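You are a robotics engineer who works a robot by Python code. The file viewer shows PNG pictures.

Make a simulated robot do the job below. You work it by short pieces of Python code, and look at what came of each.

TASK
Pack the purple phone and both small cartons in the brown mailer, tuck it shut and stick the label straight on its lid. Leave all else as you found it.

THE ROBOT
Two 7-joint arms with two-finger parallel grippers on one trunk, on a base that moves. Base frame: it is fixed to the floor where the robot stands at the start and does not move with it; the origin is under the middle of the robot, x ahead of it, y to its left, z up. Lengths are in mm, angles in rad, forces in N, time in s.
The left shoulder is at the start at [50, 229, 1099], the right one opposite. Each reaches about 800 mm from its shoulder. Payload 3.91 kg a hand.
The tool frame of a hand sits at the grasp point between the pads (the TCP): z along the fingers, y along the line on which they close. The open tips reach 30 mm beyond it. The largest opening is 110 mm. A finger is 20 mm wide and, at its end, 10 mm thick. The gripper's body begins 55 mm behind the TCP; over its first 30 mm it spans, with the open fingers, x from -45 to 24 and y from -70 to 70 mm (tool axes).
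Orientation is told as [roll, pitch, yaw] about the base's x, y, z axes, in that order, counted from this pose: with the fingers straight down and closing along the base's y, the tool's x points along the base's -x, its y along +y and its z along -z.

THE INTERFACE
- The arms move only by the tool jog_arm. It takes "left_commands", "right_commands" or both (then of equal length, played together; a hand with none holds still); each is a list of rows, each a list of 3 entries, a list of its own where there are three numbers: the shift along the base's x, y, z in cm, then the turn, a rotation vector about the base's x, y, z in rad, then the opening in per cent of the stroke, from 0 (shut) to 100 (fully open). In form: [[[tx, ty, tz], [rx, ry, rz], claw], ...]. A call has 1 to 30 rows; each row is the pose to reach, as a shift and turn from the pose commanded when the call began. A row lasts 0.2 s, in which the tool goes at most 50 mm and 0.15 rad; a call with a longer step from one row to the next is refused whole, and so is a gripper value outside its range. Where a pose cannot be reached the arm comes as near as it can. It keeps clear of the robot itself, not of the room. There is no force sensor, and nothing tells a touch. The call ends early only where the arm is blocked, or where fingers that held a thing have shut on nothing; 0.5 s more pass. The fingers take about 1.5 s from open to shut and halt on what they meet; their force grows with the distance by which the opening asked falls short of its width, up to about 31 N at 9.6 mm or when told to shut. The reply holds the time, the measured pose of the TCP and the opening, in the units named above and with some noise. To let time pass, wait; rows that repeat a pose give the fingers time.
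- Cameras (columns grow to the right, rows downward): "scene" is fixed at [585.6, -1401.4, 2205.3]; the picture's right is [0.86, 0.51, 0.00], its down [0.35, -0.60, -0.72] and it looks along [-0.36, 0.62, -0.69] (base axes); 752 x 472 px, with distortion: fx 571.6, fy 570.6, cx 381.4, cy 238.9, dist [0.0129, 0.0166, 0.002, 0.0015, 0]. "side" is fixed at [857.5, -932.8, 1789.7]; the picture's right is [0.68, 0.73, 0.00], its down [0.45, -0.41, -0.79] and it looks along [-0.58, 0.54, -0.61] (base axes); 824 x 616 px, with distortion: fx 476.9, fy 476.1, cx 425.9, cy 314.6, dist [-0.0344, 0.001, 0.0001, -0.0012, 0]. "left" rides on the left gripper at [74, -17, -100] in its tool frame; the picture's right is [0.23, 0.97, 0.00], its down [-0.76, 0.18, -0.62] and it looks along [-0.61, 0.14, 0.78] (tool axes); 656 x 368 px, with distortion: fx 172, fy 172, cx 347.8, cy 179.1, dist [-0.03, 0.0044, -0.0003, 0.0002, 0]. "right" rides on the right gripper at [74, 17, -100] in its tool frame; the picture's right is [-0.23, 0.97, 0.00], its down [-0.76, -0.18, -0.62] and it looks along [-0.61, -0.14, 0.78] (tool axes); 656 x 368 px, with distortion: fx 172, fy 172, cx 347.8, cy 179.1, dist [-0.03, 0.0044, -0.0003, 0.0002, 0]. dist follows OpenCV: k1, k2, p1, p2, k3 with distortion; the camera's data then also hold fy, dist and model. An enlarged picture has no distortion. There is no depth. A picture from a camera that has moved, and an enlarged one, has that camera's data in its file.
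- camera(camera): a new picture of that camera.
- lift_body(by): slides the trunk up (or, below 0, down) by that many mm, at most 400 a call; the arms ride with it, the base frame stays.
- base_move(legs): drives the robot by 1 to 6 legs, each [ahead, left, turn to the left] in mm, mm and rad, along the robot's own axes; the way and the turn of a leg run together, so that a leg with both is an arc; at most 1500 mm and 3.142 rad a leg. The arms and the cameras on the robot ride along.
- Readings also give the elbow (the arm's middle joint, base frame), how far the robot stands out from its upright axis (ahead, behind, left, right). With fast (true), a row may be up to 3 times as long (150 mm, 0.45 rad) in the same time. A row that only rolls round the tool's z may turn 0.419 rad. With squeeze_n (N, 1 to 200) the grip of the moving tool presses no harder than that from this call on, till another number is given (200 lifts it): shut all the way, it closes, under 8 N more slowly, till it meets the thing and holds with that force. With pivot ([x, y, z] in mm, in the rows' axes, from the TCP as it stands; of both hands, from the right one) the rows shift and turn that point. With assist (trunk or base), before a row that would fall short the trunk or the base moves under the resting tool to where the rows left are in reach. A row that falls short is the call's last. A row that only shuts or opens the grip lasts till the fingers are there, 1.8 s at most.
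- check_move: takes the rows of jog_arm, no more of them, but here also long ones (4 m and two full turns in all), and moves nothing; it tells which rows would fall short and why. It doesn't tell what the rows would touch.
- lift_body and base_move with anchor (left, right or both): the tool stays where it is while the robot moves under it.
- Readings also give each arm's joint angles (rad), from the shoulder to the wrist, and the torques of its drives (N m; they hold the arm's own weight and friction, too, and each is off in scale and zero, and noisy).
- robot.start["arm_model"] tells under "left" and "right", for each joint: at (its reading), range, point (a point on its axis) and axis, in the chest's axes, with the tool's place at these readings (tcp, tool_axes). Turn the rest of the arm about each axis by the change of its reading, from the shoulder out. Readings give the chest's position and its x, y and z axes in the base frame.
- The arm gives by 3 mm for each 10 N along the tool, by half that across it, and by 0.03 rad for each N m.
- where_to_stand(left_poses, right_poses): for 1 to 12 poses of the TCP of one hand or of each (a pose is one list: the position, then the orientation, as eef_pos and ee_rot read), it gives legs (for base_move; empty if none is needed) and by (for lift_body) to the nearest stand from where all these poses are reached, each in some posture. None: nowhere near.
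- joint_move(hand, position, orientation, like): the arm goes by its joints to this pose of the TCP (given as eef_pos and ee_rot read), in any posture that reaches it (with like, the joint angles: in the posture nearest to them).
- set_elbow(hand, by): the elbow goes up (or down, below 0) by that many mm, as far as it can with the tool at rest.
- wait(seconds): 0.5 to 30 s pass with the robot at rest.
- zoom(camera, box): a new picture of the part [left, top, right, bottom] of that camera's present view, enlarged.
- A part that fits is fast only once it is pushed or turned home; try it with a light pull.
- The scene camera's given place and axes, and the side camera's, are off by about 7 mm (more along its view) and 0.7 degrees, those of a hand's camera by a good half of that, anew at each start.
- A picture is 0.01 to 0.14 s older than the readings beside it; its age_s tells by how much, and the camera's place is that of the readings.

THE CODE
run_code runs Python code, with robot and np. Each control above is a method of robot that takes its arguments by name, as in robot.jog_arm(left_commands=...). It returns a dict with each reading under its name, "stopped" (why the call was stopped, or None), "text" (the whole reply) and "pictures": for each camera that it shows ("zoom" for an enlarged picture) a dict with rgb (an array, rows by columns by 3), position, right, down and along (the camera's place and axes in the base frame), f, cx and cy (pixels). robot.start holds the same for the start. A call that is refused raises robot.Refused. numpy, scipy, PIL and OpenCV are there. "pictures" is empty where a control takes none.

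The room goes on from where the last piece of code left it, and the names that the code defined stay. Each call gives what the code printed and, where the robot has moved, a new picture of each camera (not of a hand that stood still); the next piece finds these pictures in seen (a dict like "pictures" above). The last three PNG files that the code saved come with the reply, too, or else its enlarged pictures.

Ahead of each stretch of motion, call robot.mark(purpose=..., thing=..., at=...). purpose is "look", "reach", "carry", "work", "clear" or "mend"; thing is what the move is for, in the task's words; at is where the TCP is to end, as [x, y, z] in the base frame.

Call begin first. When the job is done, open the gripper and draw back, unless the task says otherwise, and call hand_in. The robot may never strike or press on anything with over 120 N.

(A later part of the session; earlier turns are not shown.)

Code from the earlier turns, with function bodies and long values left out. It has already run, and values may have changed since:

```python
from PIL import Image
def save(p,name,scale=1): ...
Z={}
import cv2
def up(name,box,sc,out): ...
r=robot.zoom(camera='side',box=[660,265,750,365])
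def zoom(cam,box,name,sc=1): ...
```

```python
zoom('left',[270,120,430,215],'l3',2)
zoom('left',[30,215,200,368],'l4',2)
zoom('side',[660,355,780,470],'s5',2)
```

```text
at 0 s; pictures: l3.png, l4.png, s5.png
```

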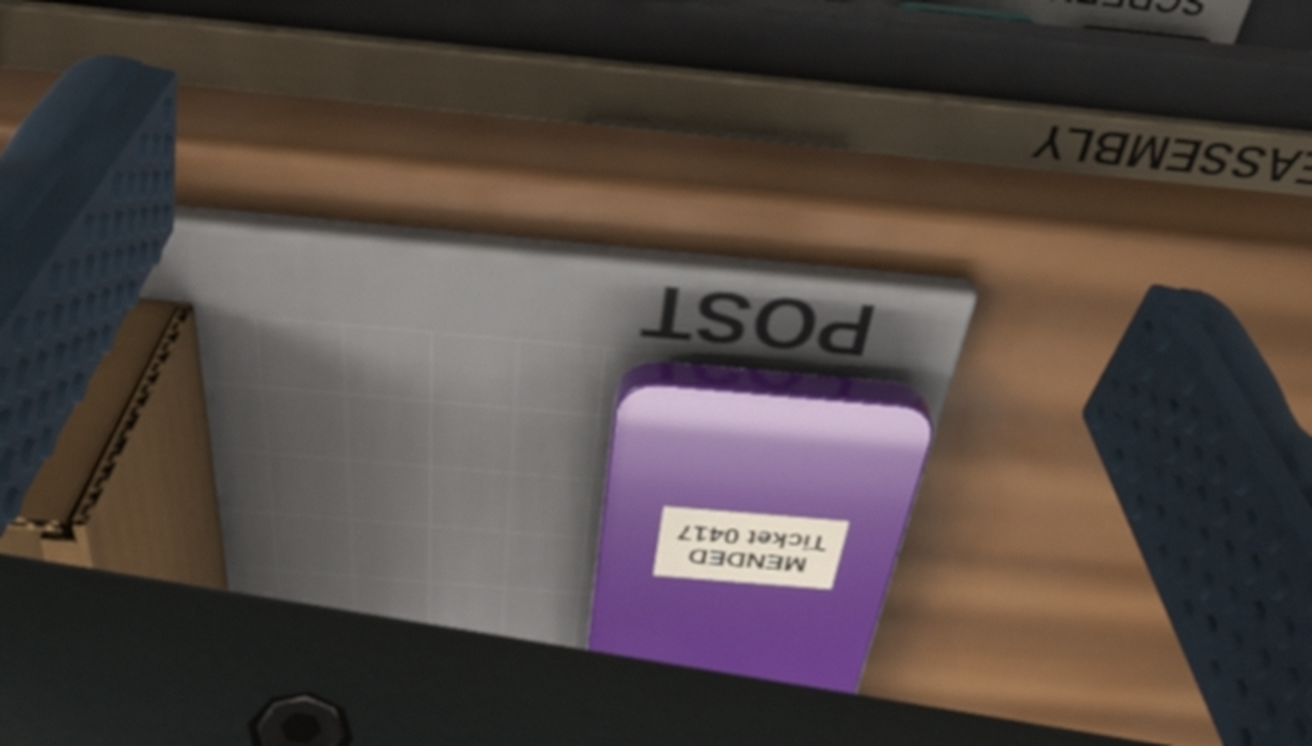

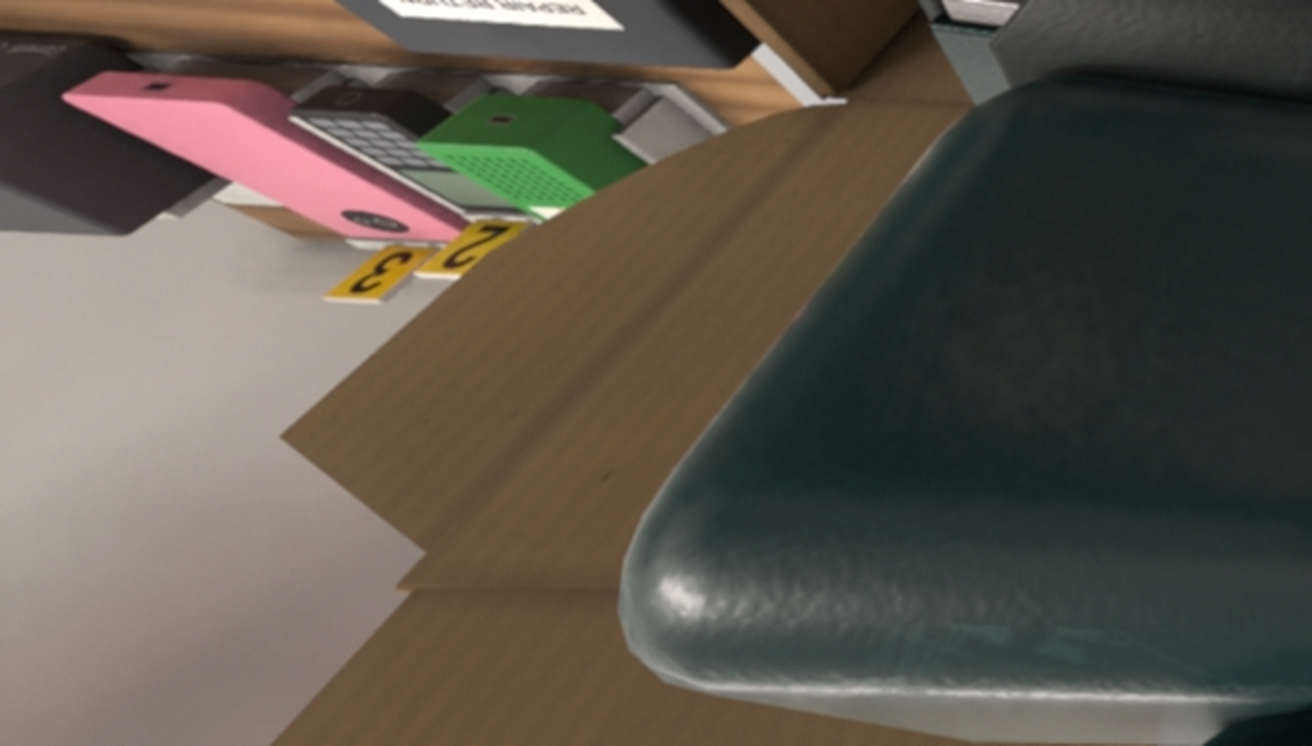

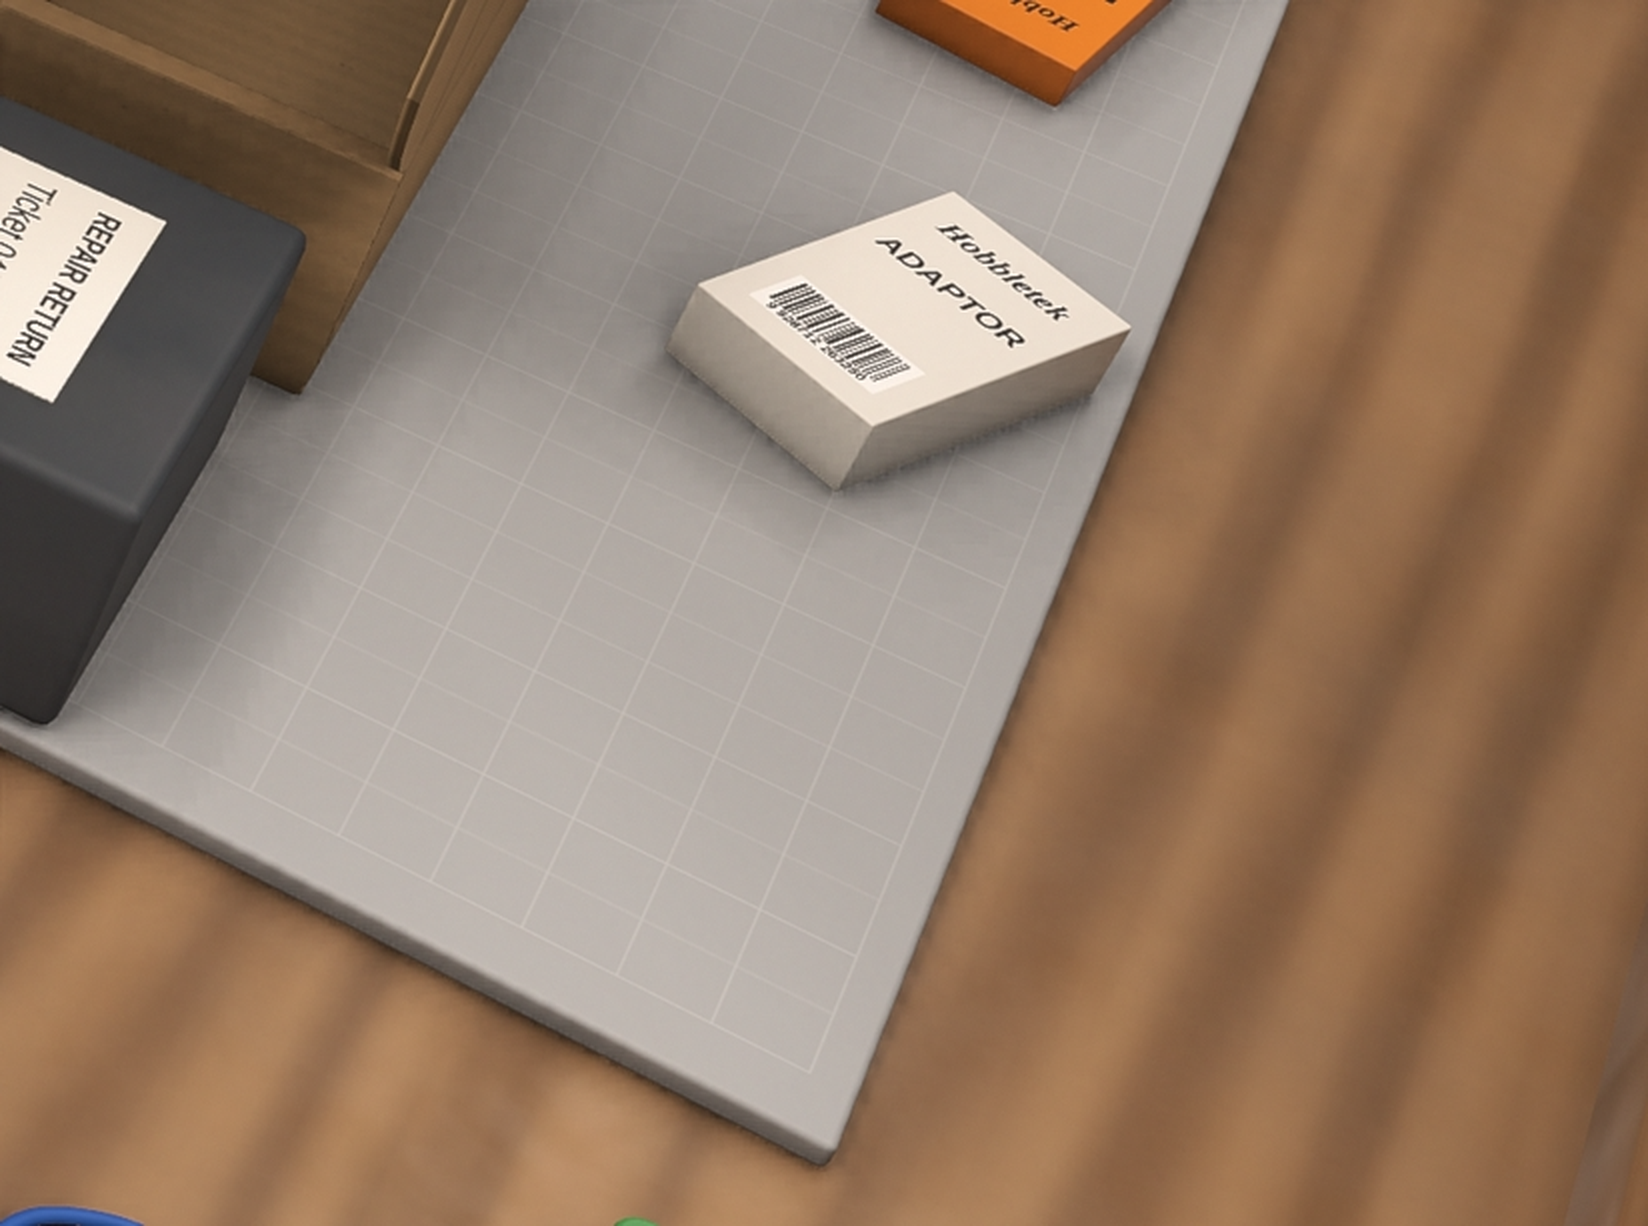

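```python
from scipy.spatial.transform import Rotation as Rot
from scipy.optimize import least_squares
np.set_printoptions(precision=1,suppress=True,linewidth=150)
R0=np.diag([-1.,1,-1])
def toolR(rpy): return Rot.from_euler('xyz',rpy).as_matrix()@R0
def rpy_of(R): return Rot.from_matrix(R@R0.T).as_euler('xyz')
CORR={c:np.zeros(6) for c in ['scene','side','left','right']}
def campose(p,corr=None):
    c=(corr or CORR)[p['cam']]
    R=np.array([p['right'],p['down'],p['along']],float).T
    u,_,vt=np.linalg.svd(R);R=u@vt
    return np.array(p['position'],float)+R@c[:3], R@Rot.from_rotvec(c[3:]).as_matrix()
def proj(p,X,corr=None):
    if isinstance(p,str): p=Z[p]
    C,R=campose(p,corr); q=(np.asarray(X,float)-C)@R
    x=q[...,0]/q[...,2];y=q[...,1]/q[...,2]
    if p.get('dist') is not None:
        k1,k2,p1,p2,k3=p['dist'];r2=x*x+y*y;d=1+k1*r2+k2*r2*r2+k3*r2**3
        x,y=x*d+2*p1*x*y+p2*(r2+2*x*x),y*d+p1*(r2+2*y*y)+2*p2*x*y
    return np.stack([p['f']*x+p['cx'],p.get('fy',p['f'])*y+p['cy']],-1)
def nat(u,v,s): return np.array([(u+.5)/s-.5,(v+.5)/s-.5])
def ray(n,u,v,s=2):
    p=Z[n];C,R=campose(p);uv=nat(u,v,s)
    K=np.array([[p['f'],0,p['cx']],[0,p.get('fy',p['f']),p['cy']],[0,0,1]])
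    xy=cv2.undistortPoints(uv.reshape(1,1,2),K,np.array(p['dist'],float) if p.get('dist') is not None else None).ravel()
    d=R@np.array([xy[0],xy[1],1]);return C,d/np.linalg.norm(d)
def onz(n,u,v,z,s=2):
    C,d=ray(n,u,v,s);return C+d*(z-C[2])/d[2]
def onplane(n,u,v,P,N,s=2):
    C,d=ray(n,u,v,s);return C+d*((np.array(P)-C)@N)/(d@N)
def tri(obs):
    A=np.zeros((3,3));b=np.zeros(3);rs=[ray(*o) for o in obs]
    for C,d in rs:
        M=np.eye(3)-np.outer(d,d);A+=M;b+=M@C
    X=np.linalg.solve(A,b);return X,[round(float(np.linalg.norm(np.cross(X-C,d))),1) for C,d in rs]
OBS={
'oA':[('c4',1226,116,2),('s3',1319,888,2)],'oB':[('c4',1411,182,2),('s3',1525,990,2)],'oC':[('c4',1301,410,2),('s3',1313,1184,2)],'oD':[('c4',1111,339,2),('s3',1108,1073,2)],
'oCb':[('c4',1284,447,2),('s3',1291,1222,2)],'oDb':[('c4',1093,377,2),('s3',1085,1112,2)],
'wA':[('c4',1240,579,2),('s5',953,192,2)],'wB':[('c4',1434,692,2),('s5',1131,328,2)],'wC':[('c4',1240,855,2),('s5',873,426,2)],'wD':[('c4',1046,738,2),('s5',699,286,2)],
'wCb':[('c4',1210,920,2),('s5',836,490,2)],'wDb':[('c4',1015,803,2),('s5',667,349,2)],
'mFL':[('c4',1463,100,2),('s3',1625,933,2)],'mFR':[('c6',1278,875,2),('s5',834,1152,2)],
'mNR':[('c6',101,543,2),('s2',52,367,1),('r2',220,193,2),('l2',323,75,2)],
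'mNL':[('s3',256,432,2),('l3',977,291,2)],
'labNR':[('c6',238,329,2),('s2',156,228,1),('r2',354,358,2),('l2',44,286,2)],
'labNL':[('c6',275,163,2),('s2',230,132,1),('l2',415,314,2)],
'labFR':[('c6',645,437,2),('s2',435,356,1),('r2',456,682,2),('l2',497,610,2)],
'labFL':[('c6',671,264,2),('s2',500,252,1),('r2',731,617,2),('l2',773,627,2)],
'bNRt':[('c4',145,538,2),('s4',921,1080,2),('r2',955,184,2),('l2',645,345,2)],
'bNRb':[('c4',67,765,2),('r2',802,75,2)],
'bFRb':[('s5',300,393,2)],
'pl1':[('c3',121,412,2),('s3',457,479,2),('l3',849,521,2)],'pl2':[('c3',218,434,2),('s3',542,510,2),('l3',832,589,2)],
'pl3':[('c3',197,543,2),('s3',490,588,2),('l3',654,576,2)],'pl4':[('c3',99,520,2),('s3',403,555,2),('l3',663,506,2)],
'tL':[('c3',1002,4,2),('s3',1170,37,2)],'tR':[('c3',944,545,2),('s3',931,441,2)],
'wgL':[('c3',862,167,2),('s3',1090,256,2)],'wgR':[('c4',948,490,2),('s3',638,1018,2),('l4',280,436,2)],
'wgRi':[('c4',998,236,2),('s3',769,762,2),('l4',426,552,2)],'lidR':[('c4',1010,207,2),('s3',786,730,2),('l4',398,586,2)],
'bNLin':[('s4',1183,889,2)],
}
st=robot.start
def tp(hand,r,v): return np.array(r[hand+'_eef_pos'])+toolR(r[hand+'_ee_rot'])@np.array(v,float)
KNOWN=[(tp('right',st,[10,55,30]),('s4',584,882,2)),(tp('right',st,[-10,55,30]),('s4',660,918,2)),
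(tp('left',st,[10,55,30]),('s4',1148,197,2)),(tp('left',st,[-10,55,30]),('s4',1212,221,2)),
(tp('left',st,[-10,55,30]),('c5',838,112,2)),
(tp('right',st,[0,-64,30]),('c5',640,886,2)),(tp('right',st,[0,-64,30]),('s4',330,1131,2)),
(tp('left',st,[0,-64,30]),('s4',979,357,2)),
(tp('right',st,[10,55,30]),('r2',579,203,2)),(tp('right',st,[-10,55,30]),('r2',580,342,2)),
(tp('left',st,[10,-55,30]),('l3',176,72,2)),(tp('left',st,[-10,-55,30]),('l3',174,228,2)),(tp('left',st,[10,55,30]),('l3',1152,286,2)),(tp('left',st,[-10,55,30]),('l3',1083,413,2))]
for X,o in KNOWN: print(o, (proj(o[0],X)+.5)*2-.5)
LEVEL=[['mFL','mFR','mNR','mNL','oCb','oDb','wCb','wDb','bNRb'],['oA','oB','oC','oD'],['wA','wB','wC','wD'],['pl1','pl2','pl3','pl4'],['labNR','labNL','labFR','labFL']]
def BA(verbose=True):
    global CORR,P
    names=[k for k in OBS if len(OBS[k])>1];cams=list(CORR)
    x0=np.concatenate([CORR[c] for c in cams]+[tri(OBS[k])[0] for k in names])
    def un(x): return {c:x[6*i:6*i+6] for i,c in enumerate(cams)},{k:x[24+3*i:27+3*i] for i,k in enumerate(names)}
    def e(o,X,corr,smm):
        p=Z[o[0]];d=(X-np.array(p['position']))@np.array(p['along'])
        return (proj(p,X,corr)-nat(*o[1:]))/np.hypot(0.8,smm*p['f']/d)
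    def res(x):
        corr,Pn=un(x);r=[]
        for c in cams:
            k=1 if c in('scene','side') else .55
            r+=list(corr[c]/(np.array([5,5,9,.009,.009,.009])*k))
        for k in names:
            for o in OBS[k]: r+=list(e(o,Pn[k],corr,0.4))
        for X,o in KNOWN: r+=list(e(o,X,corr,0.8))
        for g in LEVEL:
            zs=np.array([Pn[k][2] for k in g]);r+=list((zs-zs.mean())/0.5)
        return np.array(r)
    s=least_squares(res,x0,loss='soft_l1',x_scale='jac');CORR,P=un(s.x)
    if verbose:
        print('cost',s.cost,len(s.fun))
        for c in cams: print(c,CORR[c][:3],np.degrees(CORR[c][3:]).round(2).tolist())
        for k in names: print(k,P[k],[round(float(np.linalg.norm(e(o,P[k],CORR,.4))),1) for o in OBS[k]])
        print([round(float(np.linalg.norm(e(o,X,CORR,.8))),1) for X,o in KNOWN])
BA()
```

```text
('s4', 584, 882, 2) [567.2 851.4]
('s4', 660, 918, 2) [642.1 890.4]
('s4', 1148, 197, 2) [1130.9  164.7]
('s4', 1212, 221, 2) [1193.9  190. ]
('c5', 838, 112, 2) [848.  111.3]
('c5', 640, 886, 2) [651. 885.]
('s4', 330, 1131, 2) [ 316.3 1098.3]
('s4', 979, 357, 2) [964.1 323. ]
('r2', 579, 203, 2) [613.6 193.3]
('r2', 580, 342, 2) [612.  332.4]
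('l3', 176, 72, 2) [128.8  76.2]
('l3', 174, 228, 2) [129.7 247.7]
('l3', 1152, 286, 2) [1139.8  291. ]
('l3', 1083, 413, 2) [1064.8  430. ]
cost 19.88581244707848 241
scene [  4.8  -0.6 -10.2] [0.02, -0.14, 0.14]
side [-1.1  0.1  4. ] [0.3, -0.06, -0.15]
left [-2.3  2.5 -4.9] [0.09, -0.31, -0.12]
right [ 3.7 -0.2 -0.1] [0.35, 0.29, -0.12]
oA [712.6 491.8 888.7] [0.3, 0.3]
oB [759.7 487.7 888.7] [0.1, 0.1]
oC [750.4 378.4 888.7] [0.8, 0.7]
oD [703.7 383.3 888.6] [0.3, 0.3]
oCb [750.4 378.3 876.4] [0.6, 0.5]
oDb [703.4 382.4 876.4] [0.3, 0.3]
wA [747.3 292.4 898.7] [0.1, 0.1]
wB [795.4 274.2 898.7] [0.2, 0.2]
wC [764.8 192.2 898.7] [0.5, 0.5]
wD [716.9 210.1 898.7] [0.1, 0.1]
wCb [765.  192.  876.4] [0.7, 0.6]
wDb [717.  210.1 876.4] [0.1, 0.1]
mFL [767.5 548.2 876.4] [0.1, 0.1]
mFR [839.   -6.1 876.3] [0.7, 0.6]
mNR [512.7 -48.  876.2] [0.0, 0.3, 1.2, 1.4]
mNL [441.9 505.6 876.3] [0.3, 0.1]
labNR [527.3 -21.7 952.2] [0.2, 0.6, 0.4, 0.2]
labNL [517.6  54.  952.1] [0.3, 0.2, 0.5]
labFR [640.3  -6.9 953.1] [0.1, 0.6, 0.2, 0.4]
labFL [630.6  68.6 952.9] [0.1, 0.3, 1.2, 0.3]
bNRt [513.  104.1 954.6] [0.8, 1.0, 1.3, 0.5]
bNRb [514.2 106.9 876.6] [0.8, 0.9]
pl1 [497.2 491.9 896.4] [0.1, 0.4, 0.3]
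pl2 [518.8 494.7 896.4] [0.2, 0.3, 0.1]
pl3 [524.6 451.1 896.4] [0.3, 0.1, 0.3]
pl4 [502.8 448.2 896.4] [0.2, 0.5, 0.3]
tL [ 635.   323.4 1165.7] [0.1, 0.1]
tR [ 658.   147.2 1160.7] [0.3, 0.3]
wgL [ 624.3  407.4 1068.3] [0.1, 0.1]
wgR [ 667.5   70.3 1068.7] [0.5, 0.6, 1.8]
wgRi [ 658.4  133.9 1090.9] [0.5, 0.6, 1.4]
lidR [ 658.4  135.4 1098. ] [0.2, 0.2, 0.3]
[0.2, 1.1, 0.6, 0.4, 0.9, 0.9, 0.6, 1.2, 0.2, 0.2, 0.6, 0.8, 1.2, 0.6]
at 0 s; pictures: none, as the robot has not moved
```

```python
a=P['mNL']-P['mNR'];print('mat yaw',np.degrees(np.arctan2(-a[0],a[1])))
a=P['labFR']-P['labNR'];print('lab yaw',np.degrees(np.arctan2(a[1],a[0])),np.linalg.norm(a),np.linalg.norm(P['labNL']-P['labNR']))
zt=954.6;zm=876.4
pts={'NLt s4':onz('s4',1247,662,zt),'NLt s3':onz('s3',193,520,zt),'NLt l3':onz('l3',88,528,zt),'NLb l3':onz('l3',192,305,zm),'NLb r3':onz('r3',965,107,zm),
'NRt':onz('c4',145,538,zt),'NRb':onz('r2',802,75,zm),
'FRt c4':onz('c4',806,713,zt),'FRt s5':onz('s5',400,180,zt),'FRb':onz('s5',300,393,zm),
'NRt in c4':onz('c4',165,524,zt),'NRt in r2':onz('r2',1003,188,zt),'FRt in':onz('c4',792,683,zt),
'FLt out':onz('c4',868,114,zt),'FLt in':onz('c4',866,133,zt),'NLt in':onz('s4',1245,683,zt),
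'FLb in':onz('c4',764,345,zm+3),'NLb in':onz('s4',1183,889,zm+3),'FLb r3':onz('r3',708,535,zm+3),
'notch1':onz('r3',670,331,zt),'notch2':onz('r3',778,296,zt),'notch1 l2':onz('l2',1135,387,zt),'notch2 l2':onz('l2',1228,393,zt),
'fr r2':onz('r2',985,181,zt),'fr r2b':onz('r2',1305,82,zt),'fr r3':onz('r3',1305,137,zt)}
YAW=np.radians(7.3);O=np.array([513,104.1,zm])
def Rz(a): return Rot.from_rotvec([0,0,a]).as_matrix()
def toB(X): return Rz(YAW).T@(np.array(X)-O)
for k,v in pts.items(): print(k,v,toB(v))
for k in P: print(k,toB(P[k]))
print('phone')
for o in [('c3',642,500),('c3',620,680),('s3',340,410),('s3',250,532),('s3',942,636),('s3',868,762),('l3',622,385),('l3',935,407),('l3',588,650),('l3',857,692)]:
    print(o,onz(*o,896.2),toB(onz(*o,896.2)))
```

```text
mat yaw 7.28391589098463
lab yaw 7.461434768515605 114.00164364318395 76.342161408154
NLt s4 [484.  336.1 954.6] [  0.8 233.8  78.2]
NLt s3 [484.5 334.5 954.6] [  1.  232.2  78.2]
NLt l3 [483.6 337.1 954.6] [  0.5 234.8  78.2]
NLb l3 [485.8 334.8 876.4] [  2.3 232.3   0. ]
NLb r3 [485.5 350.7 876.4] [  4.  248.1   0. ]
NRt [513.3 104.6 954.6] [ 0.3  0.5 78.2]
NRb [514.8 107.1 876.4] [2.1 2.7 0. ]
FRt c4 [662.  122.1 954.6] [150.   -1.1  78.2]
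FRt s5 [662.3 121.8 954.6] [150.3  -1.4  78.2]
FRb [660.9 126.6 876.4] [149.6   3.5   0. ]
NRt in c4 [516.1 111.9 954.6] [ 4.   7.3 78.2]
NRt in r2 [515.7 113.2 954.6] [ 3.9  8.7 78.2]
FRt in [657.  130.7 954.6] [146.2   8.1  78.2]
FLt out [628.7 352.9 954.6] [146.3 232.1  78.2]
FLt in [629.8 344.9 954.6] [146.4 224.   78.2]
NLt in [488.3 326.2 954.6] [  3.8 223.5  78.2]
FLb in [627.2 348.4 879.4] [144.3 227.8   3. ]
NLb in [490.4 331.2 879.4] [  6.4 228.1   3. ]
FLb r3 [632.1 353.9 879.4] [149.8 232.6   3. ]
notch1 [500.4 210.2 954.6] [  1.  106.9  78.2]
notch2 [497.  232.7 954.6] [  0.5 129.6  78.2]
notch1 l2 [500.1 211.  954.6] [  0.8 107.7  78.2]
notch2 l2 [497.  232.2 954.6] [  0.4 129.1  78.2]
fr r2 [513.3 109.3 954.6] [ 1.   5.1 78.2]
fr r2b [506.  165.3 954.6] [ 0.9 61.6 78.2]
fr r3 [485.5 330.1 954.6] [  1.4 227.6  78.2]
oA [247.3 359.2  12.3]
oB [293.4 349.1  12.3]
oC [270.3 241.9  12.3]
oD [224.6 252.7  12.2]
oCb [270.3 241.8   0. ]
oDb [224.2 251.9  -0. ]
wA [256.3 157.1  22.3]
wB [301.7 132.8  22.3]
wC [261.   55.4  22.3]
wD [215.7  79.2  22.3]
wCb [261.2  55.2   0. ]
wDb [215.8  79.2  -0. ]
mFL [308.9 408.2  -0. ]
mFR [ 309.4 -150.8   -0.1]
mNR [ -19.6 -150.9   -0.2]
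mNL [-19.5 407.2  -0.1]
labNR [  -1.8 -126.6   75.8]
labNL [ -1.8 -50.3  75.7]
labFR [ 112.2 -126.3   76.7]
labFL [112.2 -50.1  76.5]
bNRt [-0.   0.  78.2]
bNRb [1.5 2.6 0.2]
pl1 [ 33.5 386.6  20. ]
pl2 [ 55.4 386.7  20. ]
pl3 [ 55.6 342.8  20. ]
pl4 [ 33.6 342.6  20. ]
tL [148.9 202.  289.3]
tR [149.3  24.3 284.3]
wgL [148.9 286.7 191.9]
wgR [148.9 -53.2 192.3]
wgRi [148.   11.1 214.5]
lidR [148.2  12.6 221.6]
phone
('c3', 642, 500) [610.3 519.3 896.2] [149.3 399.4  19.8]
('c3', 620, 680) [619.9 448.9 896.2] [149.8 328.4  19.8]
('s3', 340, 410) [461.6 500.4 896.2] [ -0.6 399.7  19.8]
('s3', 250, 532) [471.1 429.2 896.2] [ -0.2 327.8  19.8]
('s3', 942, 636) [611.7 516.4 896.2] [150.3 396.5  19.8]
('s3', 868, 762) [620.  449.6 896.2] [150.  329.1  19.8]
('l3', 622, 385) [471.3 431.3 896.2] [  0.2 329.9  19.8]
('l3', 935, 407) [461.3 499.5 896.2] [ -1.1 398.8  19.8]
('l3', 588, 650) [554.  440.9 896.2] [ 83.4 328.9  19.8]
('l3', 857, 692) [553.1 512.8 896.2] [ 91.7 400.3  19.8]
at 0 s; pictures: none, as the robot has not moved
```

```python
U=Rz(YAW)@np.array([1.,0,0]);V=Rz(YAW)@np.array([0,1.,0]);UP=np.array([0,0,1.])
def fromB(b): return O+Rz(YAW)@np.array(b,float)
Pl=fromB([147.3,0,0])
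print('right wing (l4)')
for uv in [(845,103),(800,108),(770,116),(700,143),(640,168),(560,212),(520,232),(400,335),(280,436),(426,552),(398,586),(412,591),(270,745),(815,130),(470,515),(900,101),(600,590)]:
    print(uv,toB(onplane('l4',*uv,Pl,U)))
print('left wing r3')
for uv in [(918,644),(965,640),(1060,639),(1180,648),(1310,665),(700,685),(1090,725)]: print(uv,toB(onplane('r3',*uv,Pl,U)))
print('table edge',[toB(onz(*o,870)) for o in [('l3',300,150),('l3',1100,245),('r2',100,180),('s4',1580,170),('s4',1240,600)]])
for z in (450,520,600):print('stool',z,[onz(*o,z) for o in [('s4',350,587),('s4',1085,725),('s4',258,1030)]])
print('stool tri',tri([('s4',350,587,2),('c5',100,326,2)]),tri([('s4',259,1020,2),('c5',147,668,2)]))
print('feet',onz('side0',430,492,0,1),onz('side0',408,470,0,1),onz('side0',484,455,0,1),onz('side0',551,408,0,1))
AM=robot.start['arm_model']
def fk(hand,q):
    m=AM[hand];R=np.eye(3);t=np.zeros(3);pts=[];axs=[]
    for i in range(7):
        p=np.array(m['point'][i]);a=np.array(m['axis'][i]);a=a/np.linalg.norm(a)
        pts.append(R@p+t);axs.append(R@a)
        Ri=Rot.from_rotvec(a*(q[i]-m['at'][i])).as_matrix()
        t=R@(p-Ri@p)+t;R=R@Ri
    Rt=R@np.array(m['tool_axes']).T
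    return R@np.array(m['tcp'])+t,Rt,np.array(pts),np.array(axs)
print(fk('left',st['left_joint angles'])[:3])
r=robot.check_move(left_commands=[[[15,5,-5],[0,0,.127],100]]);print(r)
w=fromB([258.7,106,36]);o=fromB([259,300.7,33])
print(robot.where_to_stand(left_poses=[list(o)+[0,0,1.48]],right_poses=[list(w)+[0,0,1.22]])['text'])
zoom('side',[340,100,690,510],'s6',2)
```

```text
right wing (l4)
(845, 103) [147.3  12.3  80.5]
(800, 108) [147.3  -2.1  83.7]
(770, 116) [147.3  -9.9  87.7]
(700, 143) [147.3 -24.3 100. ]
(640, 168) [147.3 -35.3 110.6]
(560, 212) [147.3 -45.2 127.4]
(520, 232) [147.3 -50.6 134.5]
(400, 335) [147.3 -51.4 166. ]
(280, 436) [147.3 -52.6 191.8]
(426, 552) [147.3  12.7 215.2]
(398, 586) [147.3  13.6 221.8]
(412, 591) [147.3  18.  222.6]
(270, 745) [147.3  17.9 248.9]
(815, 130) [147.3  10.6  92.4]
(470, 515) [147.3  15.  207.5]
(900, 101) [147.3  31.6  78.2]
(600, 590) [147.3  62.5 221.6]
left wing r3
(918, 644) [147.3 222.2  81.8]
(965, 640) [147.3 231.9  84.4]
(1060, 639) [147.3 247.8  91.9]
(1180, 648) [147.3 262.3 104.2]
(1310, 665) [147.3 273.7 118.5]
(700, 685) [147.3 164.3  78.5]
(1090, 725) [147.3 220.7 123.5]
table edge [array([-35. , 257.3,  -6.4]), array([-30.4, 433.6,  -6.4]), array([ -33.3, -182.1,   -6.4]), array([-32.5, 741.5,  -6.4]), array([-33.3, 398.2,  -6.4])]
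stool 450 [array([-46.4, 856.6, 450. ]), array([ 233.4, 1006.4,  450. ]), array([106.2, 561.8, 450. ])]
stool 520 [array([  0.7, 763. , 520. ]), array([265.9, 905. , 520. ]), array([145.4, 483.6, 520. ])]
stool 600 [array([ 54.6, 656. , 600. ]), array([303., 789., 600.]), array([190.2, 394.3, 600. ])]
stool tri (array([-40.3, 844.9, 459.3]), [0.4, 0.4]) (array([100.2, 572.5, 445.1]), [0.3, 0.3])
feet [  41.  -155.6    0. ] [-101.8 -153.1    0. ] [ 69.6 147.7   0. ] [108.9 597.9   0. ]
(array([380.7, 417.9, -69.4]), array([[-1.,  0., -0.],
       [ 0.,  1., -0.],
       [ 0., -0., -1.]]), array([[ 50. , 164.6,   0. ],
       [ 50. , 229. ,   0. ],
       [ 57.8, 315. ,  34.4],
       [ 95.6, 513.3, 116.6],
       [191.6, 494.5, 123.1],
       [380.8, 418. , 120.6],
       [380.8, 418. ,  65.6]]))
{'stopped': None, 'text': 'every row is in reach', 'every row is in reach': '', 'pictures': {}}
legs: None
by: None
at 0 s; pictures: scene, side, s6.png
```

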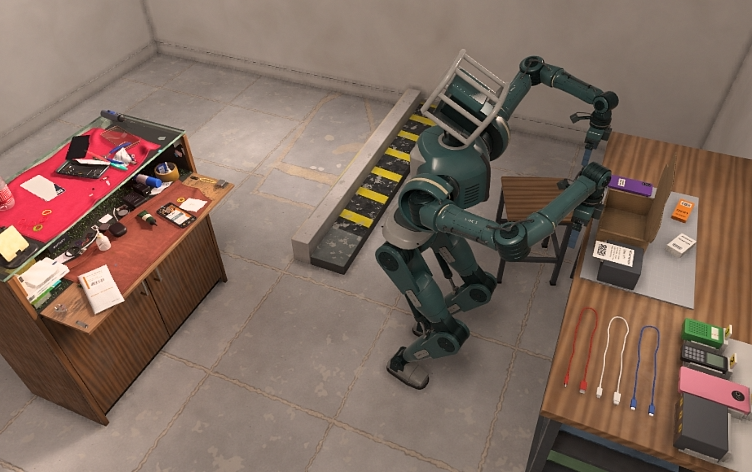

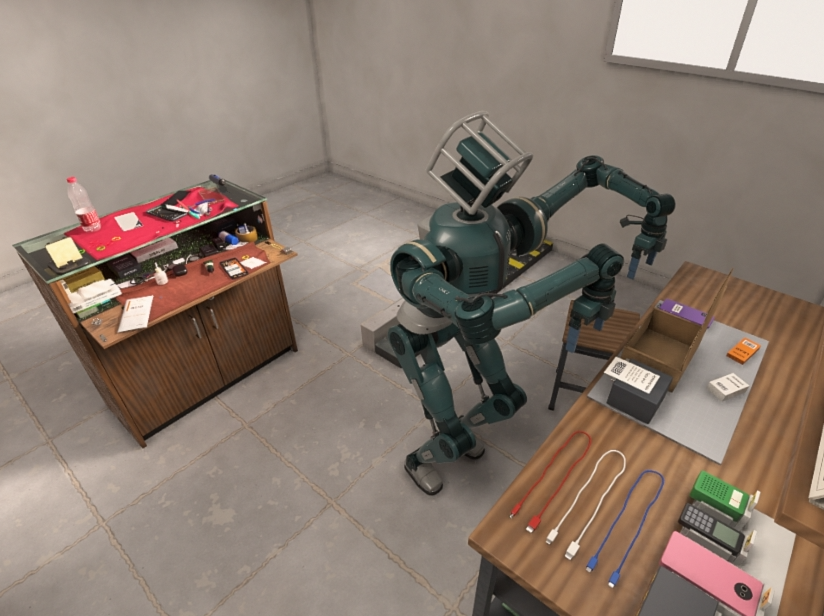

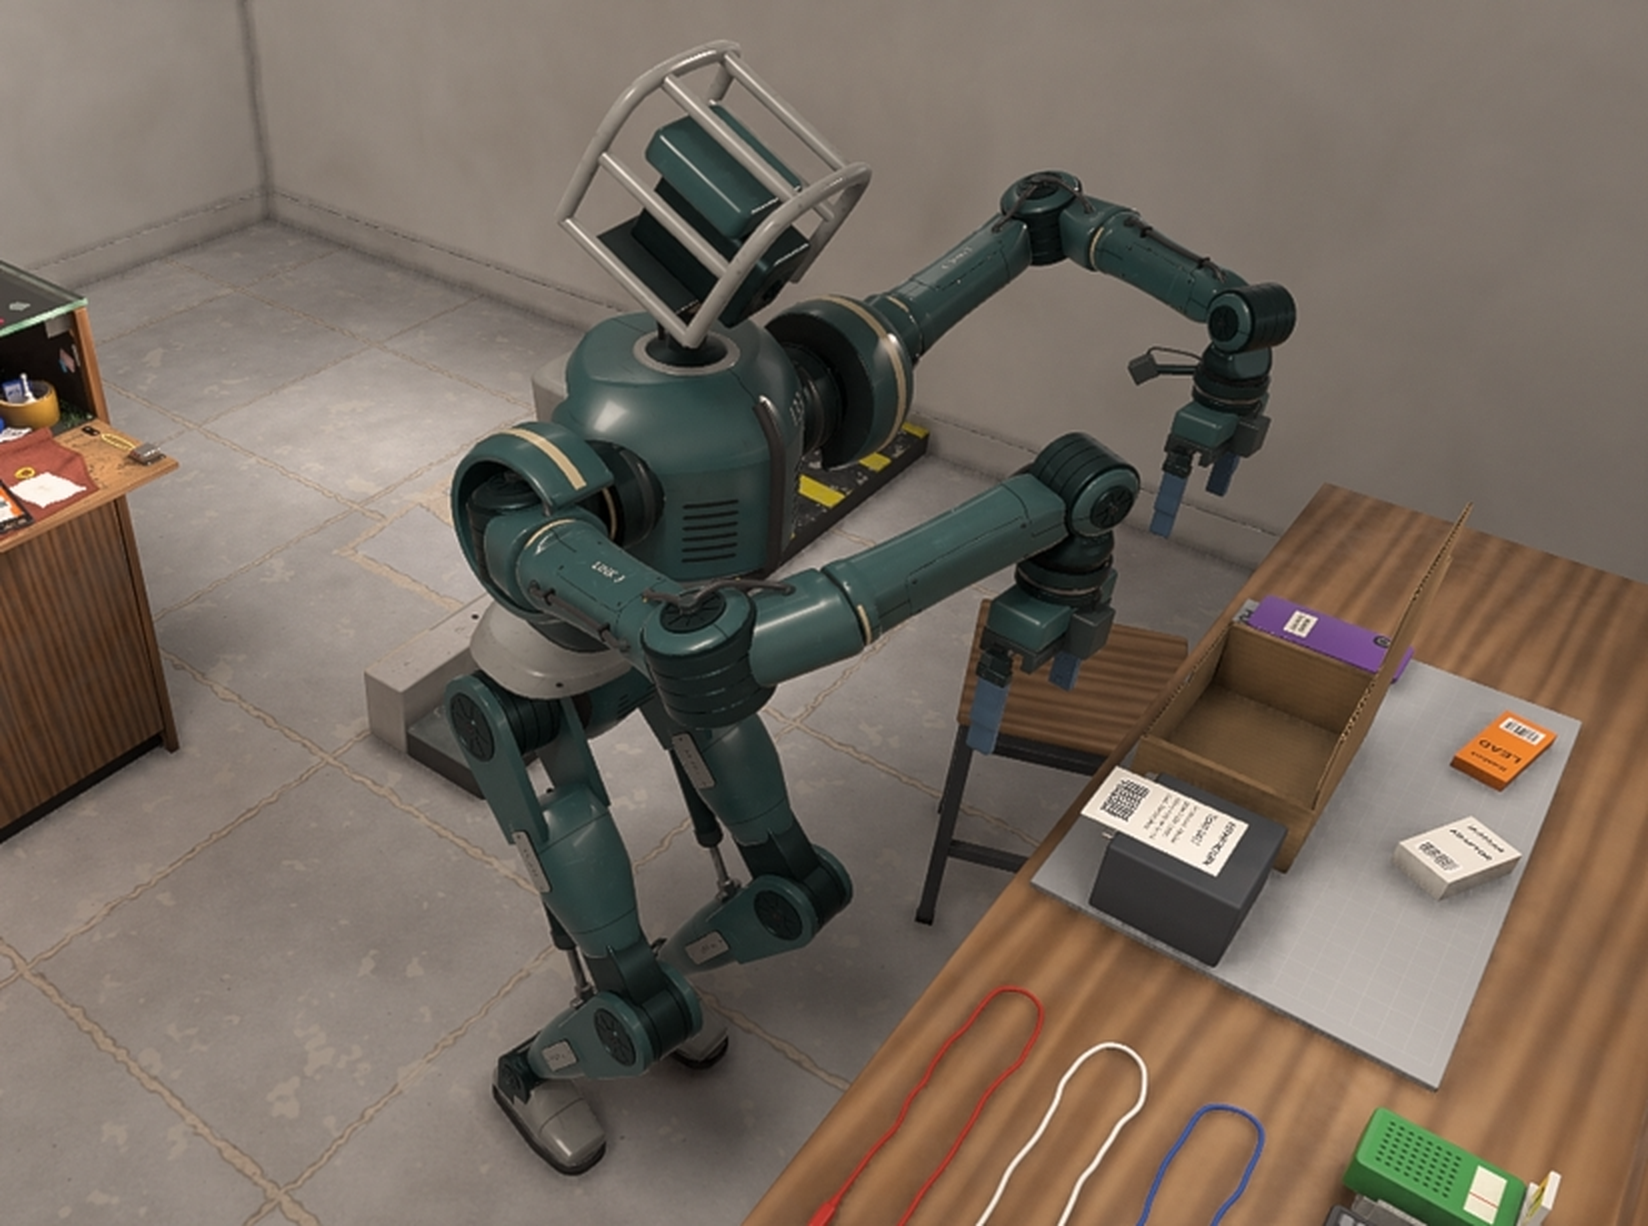

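```python
for y in (-160,-190,-220): print('knee',onplane('s6',607,1035,[0,y,0],np.array([0,1.,0])),onplane('s6',700,1010,[0,y+90,0],np.array([0,1.,0])))
print('knee tri',tri([('s6',607,1035,2),('scene0',446,343,1)]))
print('chest front',onplane('s6',772,480,[0,0,0],np.array([0,1.,0])),onplane('s6',775,560,[0,0,0],np.array([0,1.,0])))
for nm,kw in dict(o=dict(left_poses=[list(o)+[0,0,1.48]]),o2=dict(left_poses=[list(o)+[0,0,1.48-np.pi]]),w=dict(right_poses=[list(w)+[0,0,1.22]]),w2=dict(right_poses=[list(w)+[0,0,-.35]]),wl=dict(left_poses=[list(w)+[0,0,1.22]]),wl2=dict(left_poses=[list(w)+[0,0,1.22-np.pi]]),w3=dict(right_poses=[list(w)+[0,-.5,1.22]])).items():
    print(nm,robot.where_to_stand(**kw)['text'].replace('\n',' '))
zoom('side',[450,480,620,616],'s7',1)
zoom('scene',[510,380,700,472],'c7',1)
zoom('left',[0,20,560,200],'l5',2)
```

```text
knee [ 111.5 -160.   369.4] [179.8 -70.  403.9]
knee [ 140.4 -190.   424.5] [ 203.3 -100.   452.1]
knee [ 169.3 -220.   479.6] [ 226.8 -130.   500.2]
knee tri (array([ 162.9, -212.3,  471.2]), [2.9, 2.9])
chest front [ 147.5    0.  1105.1] [ 161.7    0.  1020.6]
o legs: [[150.0, 150.0, 0.0], [0.0, 0.0, -0.262]] by: 0.0
o2 legs: [[150.0, 150.0, 0.0], [0.0, 0.0, -0.262]] by: 0.0
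w legs: [[150.0, 225.0, 0.0], [0.0, 0.0, 0.524]] by: 0.0
w2 legs: [[150.0, 225.0, 0.0], [0.0, 0.0, 0.524]] by: 0.0
wl legs: [[225.0, -75.0, 0.0]] by: 0.0
wl2 legs: [[225.0, -75.0, 0.0]] by: 0.0
w3 legs: [[150.0, 225.0, 0.0], [0.0, 0.0, 0.262]] by: 0.0
at 0 s; pictures: scene, side, s7.png, c7.png, l5.png
```

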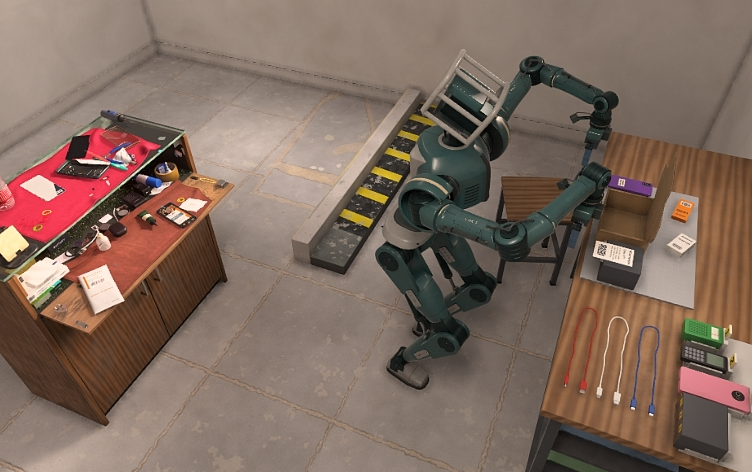

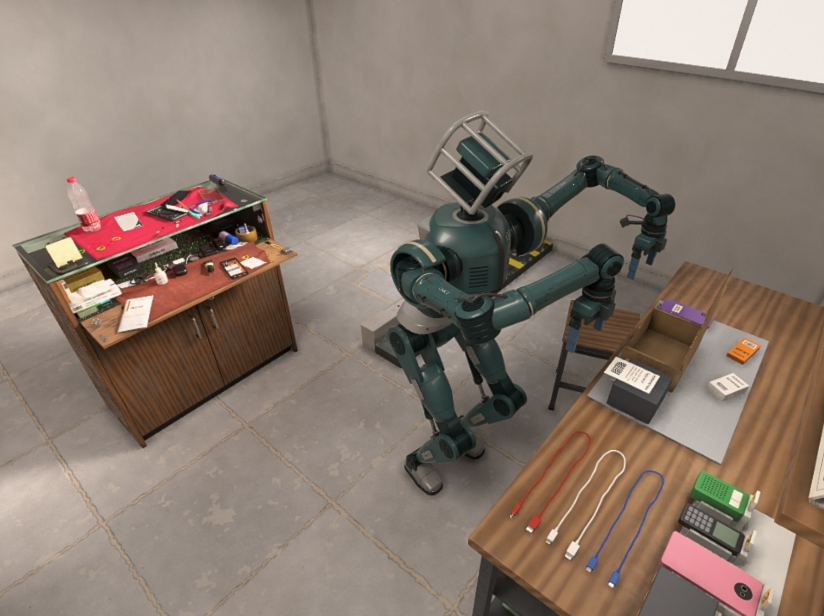

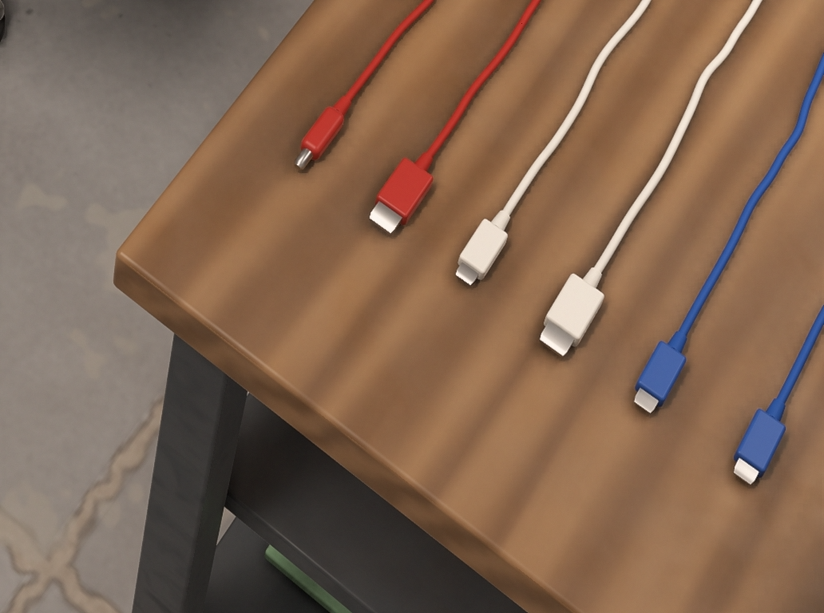

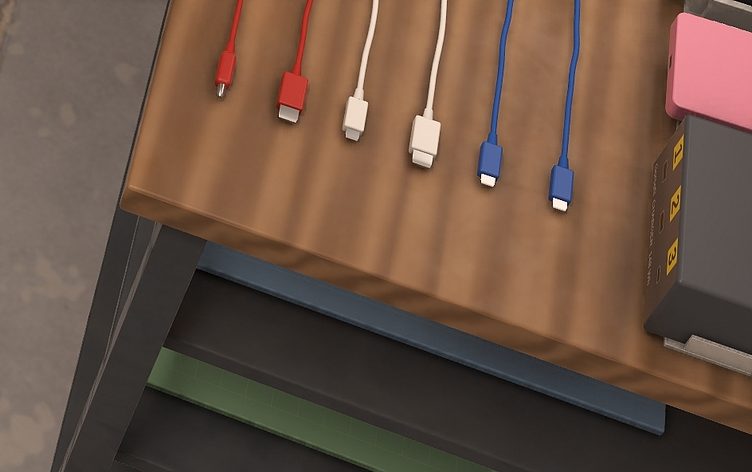

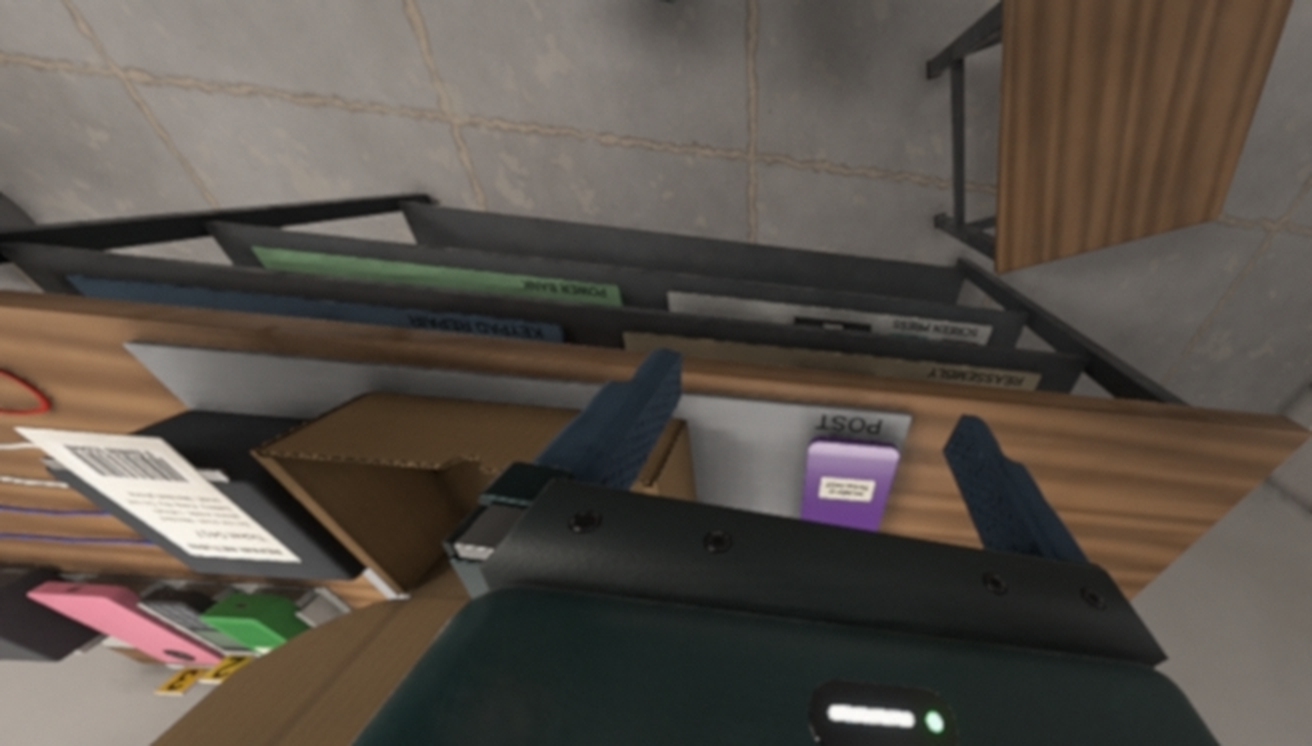

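```python
def ik(hand,p,R,q0,iters=60,elbow=None):
    q=np.array(q0,float);rg=np.array(AM[hand]['range'])
    for it in range(iters):
        t,Rt,pts,ax=fk(hand,q)
        e=np.r_[(p-t)/300,Rot.from_matrix(R@Rt.T).as_rotvec()]
        J=np.vstack([np.cross(ax,t-pts).T/300,ax.T])
        if np.linalg.norm(e)<1e-4 and elbow is None:break
        Jp=J.T@np.linalg.inv(J@J.T+1e-4*np.eye(6));dq=Jp@e
        if elbow is not None and it<iters-8:
            Je=np.zeros((3,7));Je[:,:3]=np.cross(ax[:3],pts[3]-pts[:3]).T/300
            dq+=(np.eye(7)-Jp@J)@Je.T@np.array(elbow)*0.5
        dq*=min(1,.3/max(1e-9,np.abs(dq).max()))
        q=np.clip(q+dq,rg[:,0]+.02,rg[:,1]-.02)
    t,Rt,pts,ax=fk(hand,q)
    return q,np.linalg.norm(p-t)+300*np.linalg.norm(Rot.from_matrix(R@Rt.T).as_rotvec()),pts
# lid outline in B
half=[(104.5,80),(119,84),(141,100),(162,127),(169,137),(169.5,192),(104.5,215),(104,222),(99,222),(98,262),(88,287),(0,287)]
LID=[]
for sg in(1,-1):
    for a_,b_ in zip(half[:-1],half[1:]):
        for t in np.linspace(0,1,8): LID.append([148.5,116.75+sg*(a_[0]+(b_[0]-a_[0])*t),a_[1]+(b_[1]-a_[1])*t])
LID=np.array(LID)
def segd(a,b,X):
    d=b-a;t=np.clip((X-a)@d/(d@d),0,1);return np.linalg.norm(X-a-t[:,None]*d,axis=1).min()
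def frame(z,y):
    z=np.array(z,float);z/=np.linalg.norm(z);y=np.array(y,float);y-=z*(y@z);y/=np.linalg.norm(y);return np.c_[np.cross(y,z),y,z]
def down(yaw_deg,pitch_deg=0): return toolR([0,np.radians(pitch_deg),np.radians(yaw_deg)])
L1,L2=311,301
for u0,v0,h in [(-300,116,184),(-300,116,120),(-300,60,150),(-320,116,150),(-320,80,150),(-340,116,150)]:
  for hand,T,sg in [('right',[258.7,106,36],-1),('left',[259,300.7,33],1)]:
    S=np.array([u0+50,v0+sg*229,1099.8+h-zm]);W=np.array(T)+[0,0,190];D=np.linalg.norm(W-S);n=(W-S)/D
    if D>L1+L2: print(u0,v0,h,hand,'far',D);continue
    a_=(L1**2-L2**2+D*D)/2/D;r_=np.sqrt(L1**2-a_**2);e1=UP-n*n[2];e1/=np.linalg.norm(e1);e2=np.cross(e1,n)*sg
    print(u0,v0,h,hand,round(D),[(sw,round(segd(S+a_*n+r_*(np.cos(np.radians(sw))*e1+np.sin(np.radians(sw))*e2),W,LID))) for sw in(0,20,40,60,80,100)])
print(toB([0.9,2.9,0]))
```

```text
-300 116 184 right 583 [(0, 21), (20, 23), (40, 19), (60, 14), (80, 13), (100, 8)]
-300 116 184 left 543 [(0, 104), (20, 105), (40, 104), (60, 101), (80, 96), (100, 88)]
-300 116 120 right 566 [(0, 18), (20, 19), (40, 16), (60, 20), (80, 20), (100, 18)]
-300 116 120 left 525 [(0, 101), (20, 103), (40, 102), (60, 99), (80, 94), (100, 86)]
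-300 60 150 right 597 [(0, 6), (20, 7), (40, 5), (60, 9), (80, 9), (100, 8)]
-300 60 150 left 531 [(0, 100), (20, 103), (40, 101), (60, 97), (80, 90), (100, 80)]
-320 116 150 right 591 [(0, 8), (20, 8), (40, 5), (60, 2), (80, 2), (100, 2)]
-320 116 150 left 552 [(0, 99), (20, 100), (40, 99), (60, 96), (80, 91), (100, 83)]
-320 80 150 right 605 [(0, 9), (20, 9), (40, 11), (60, 8), (80, 8), (100, 10)]
-320 80 150 left 550 [(0, 98), (20, 99), (40, 97), (60, 94), (80, 88), (100, 79)]
-340 116 150 right 609 [(0, 18), (20, 17), (40, 19), (60, 23), (80, 24), (100, 26)]
-340 116 150 left 571 [(0, 93), (20, 94), (40, 93), (60, 90), (80, 85), (100, 78)]
[-520.8  -35.3 -876.4]
at 0 s; pictures: none, as the robot has not moved
```

```python
def arm_in_B(hand,T,R,stand,q0,elbow=None,iters=80):
    u0,v0,hd,h=stand;Rc=Rz(np.radians(hd));c=np.array([u0,v0,1099.8+h-zm])
    q,err,pts=ik(hand,Rc.T@(np.array(T,float)-c),Rc.T@R,q0,iters,elbow)
    return q,err,pts@Rc.T+c
qR0=st['right_joint angles'];qL0=st['left_joint angles']
for stand in [(-270,116,15,184),(-270,160,15,184),(-270,116,22,184),(-250,116,15,184),(-250,116,22,184),(-230,116,10,184),(-230,116,20,184),(-250,60,20,184),(-250,116,20,160)]:
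    out=[]
    for el in (None,[0,0,1]):
        q,err,pts=arm_in_B('right',[258.7,106,38],down(62.5),stand,qR0,el)
        out.append((round(err),round(segd(pts[4],pts[5],LID)),pts[3].round().tolist(),q.round(2).tolist()))
    q,err,pts=arm_in_B('left',[259,300.7,33],down(77.7-180),stand,qL0)
    print(stand,*out,('L',round(err),round(segd(pts[4],pts[5],LID)),q.round(2).tolist()),sep='\n   ')
```

```text
(-270, 116, 15, 184)
   (18, 72, [138.0, -142.0, 347.0], [1.38, 0.48, -1.86, 1.36, -1.67, 1.17, -2.98])
   (35, 77, [147.0, -88.0, 429.0], [1.69, 0.29, -2.43, 1.36, -1.2, 0.81, -2.98])
   ('L', 457, 311, [-1.13, 2.55, 0.82, 1.37, 1.92, -0.81, -1.02])
(-270, 160, 15, 184)
   (27, 69, [133.0, -132.0, 362.0], [1.43, 0.59, -1.94, 1.45, -1.64, 1.11, -2.98])
   (40, 76, [145.0, -83.0, 432.0], [1.71, 0.42, -2.43, 1.45, -1.27, 0.8, -2.98])
   ('L', 495, 334, [-1.13, 2.55, 0.86, 1.42, 1.86, -0.82, -0.89])
(-270, 116, 22, 184)
   (1, 77, [149.0, -158.0, 321.0], [1.23, 0.69, -1.64, 1.51, -1.83, 1.27, -2.98])
   (10, 88, [170.0, -79.0, 448.0], [1.77, 0.42, -2.54, 1.51, -1.22, 0.73, -2.98])
   ('L', 537, 349, [-1.13, 2.55, 0.88, 1.38, 1.87, -0.83, -0.99])
(-250, 116, 15, 184)
   (2, 76, [148.0, -158.0, 321.0], [1.26, 0.53, -1.69, 1.46, -1.81, 1.27, -2.98])
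   (17, 86, [166.0, -80.0, 446.0], [1.75, 0.26, -2.51, 1.46, -1.17, 0.73, -2.98])
   ('L', 432, 297, [-1.13, 2.55, 0.81, 1.43, 1.88, -0.8, -0.97])
(-250, 116, 22, 184)
   (0, 84, [165.0, -166.0, 316.0], [1.19, 0.71, -1.61, 1.59, -1.87, 1.29, -2.93])
   (15, 95, [189.0, -77.0, 456.0], [1.8, 0.42, -2.55, 1.59, -1.27, 0.69, -2.93])
   ('L', 512, 334, [-1.13, 2.55, 0.88, 1.44, 1.83, -0.82, -0.95])
(-230, 116, 10, 184)
   (1, 77, [149.0, -161.0, 313.0], [1.25, 0.42, -1.68, 1.44, -1.84, 1.3, -2.98])
   (17, 87, [166.0, -79.0, 447.0], [1.75, 0.14, -2.51, 1.44, -1.14, 0.73, -2.98])
   ('L', 350, 257, [-1.13, 2.55, 0.75, 1.51, 1.86, -0.77, -0.91])
(-230, 116, 20, 184)
   (0, 89, [178.0, -171.0, 313.0], [1.19, 0.68, -1.63, 1.63, -1.89, 1.3, -2.88])
   (27, 99, [201.0, -74.0, 462.0], [1.81, 0.35, -2.55, 1.64, -1.28, 0.66, -2.87])
   ('L', 464, 309, [-1.13, 2.55, 0.86, 1.49, 1.81, -0.81, -0.91])
(-250, 60, 20, 184)
   (0, 85, [168.0, -169.0, 309.0], [1.22, 0.49, -1.62, 1.42, -1.85, 1.32, -2.91])
   (6, 91, [178.0, -80.0, 450.0], [1.76, 0.2, -2.55, 1.42, -1.08, 0.71, -2.98])
   ('L', 447, 299, [-1.13, 2.55, 0.8, 1.36, 1.94, -0.81, -1.14])
(-250, 116, 20, 160)
   (0, 83, [161.0, -169.0, 300.0], [1.23, 0.68, -1.59, 1.6, -1.84, 1.35, -2.94])
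   (11, 91, [179.0, -82.0, 449.0], [1.85, 0.38, -2.55, 1.6, -1.2, 0.72, -2.97])
   ('L', 465, 310, [-1.13, 2.55, 0.89, 1.43, 1.87, -0.87, -0.98])
at 0 s; pictures: none, as the robot has not moved
```

```python
robot.mark(purpose='reach',thing='purple phone and small cartons',at=[381,418,1210])
S=robot.lift_body(by=180);print(S['text'])
zoom('side',[340,300,600,510],'s8',1)
```

```text
time: 2.9
left_eef_pos: [380.9, 417.6, 1208.0]
left_ee_rot: [0.0, 0.0, 0.001]
left_finger_gap: 110.0
left_joint angles: [-0.227, 1.957, 0.342, 1.85, 1.958, -1.557, 0.386]
left_joint torques: [10.67, 7.16, 7.86, -2.54, 0.08, -0.19, 0.0]
left_elbow: [96.9, 513.9, 1396.3]
right_eef_pos: [468.6, -52.1, 1250.7]
right_ee_rot: [0.0, -0.001, 0.0]
right_finger_gap: 110.1
right_joint angles: [1.775, 0.321, -1.342, 1.459, -1.401, 1.88, -1.955]
right_joint torques: [14.56, -2.12, 5.53, -0.71, 0.06, 0.11, -0.03]
right_elbow: [341.5, -309.5, 1347.3]
trunk travel left (down, up): [-499.0, 4.0]
robot x, y, heading: [0.9, 2.9, -0.001]
stands out: [513.0, 295.0, 583.0, 375.0]
chest position: [-0.0, 0.1, 1280.6]
chest axes: [[1.0, 0.0, -0.0002], [0.0, 1.0, -0.0001], [0.0002, 0.0001, 1.0]]
at 3 s; pictures: scene, right, left, side, s8.png
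```

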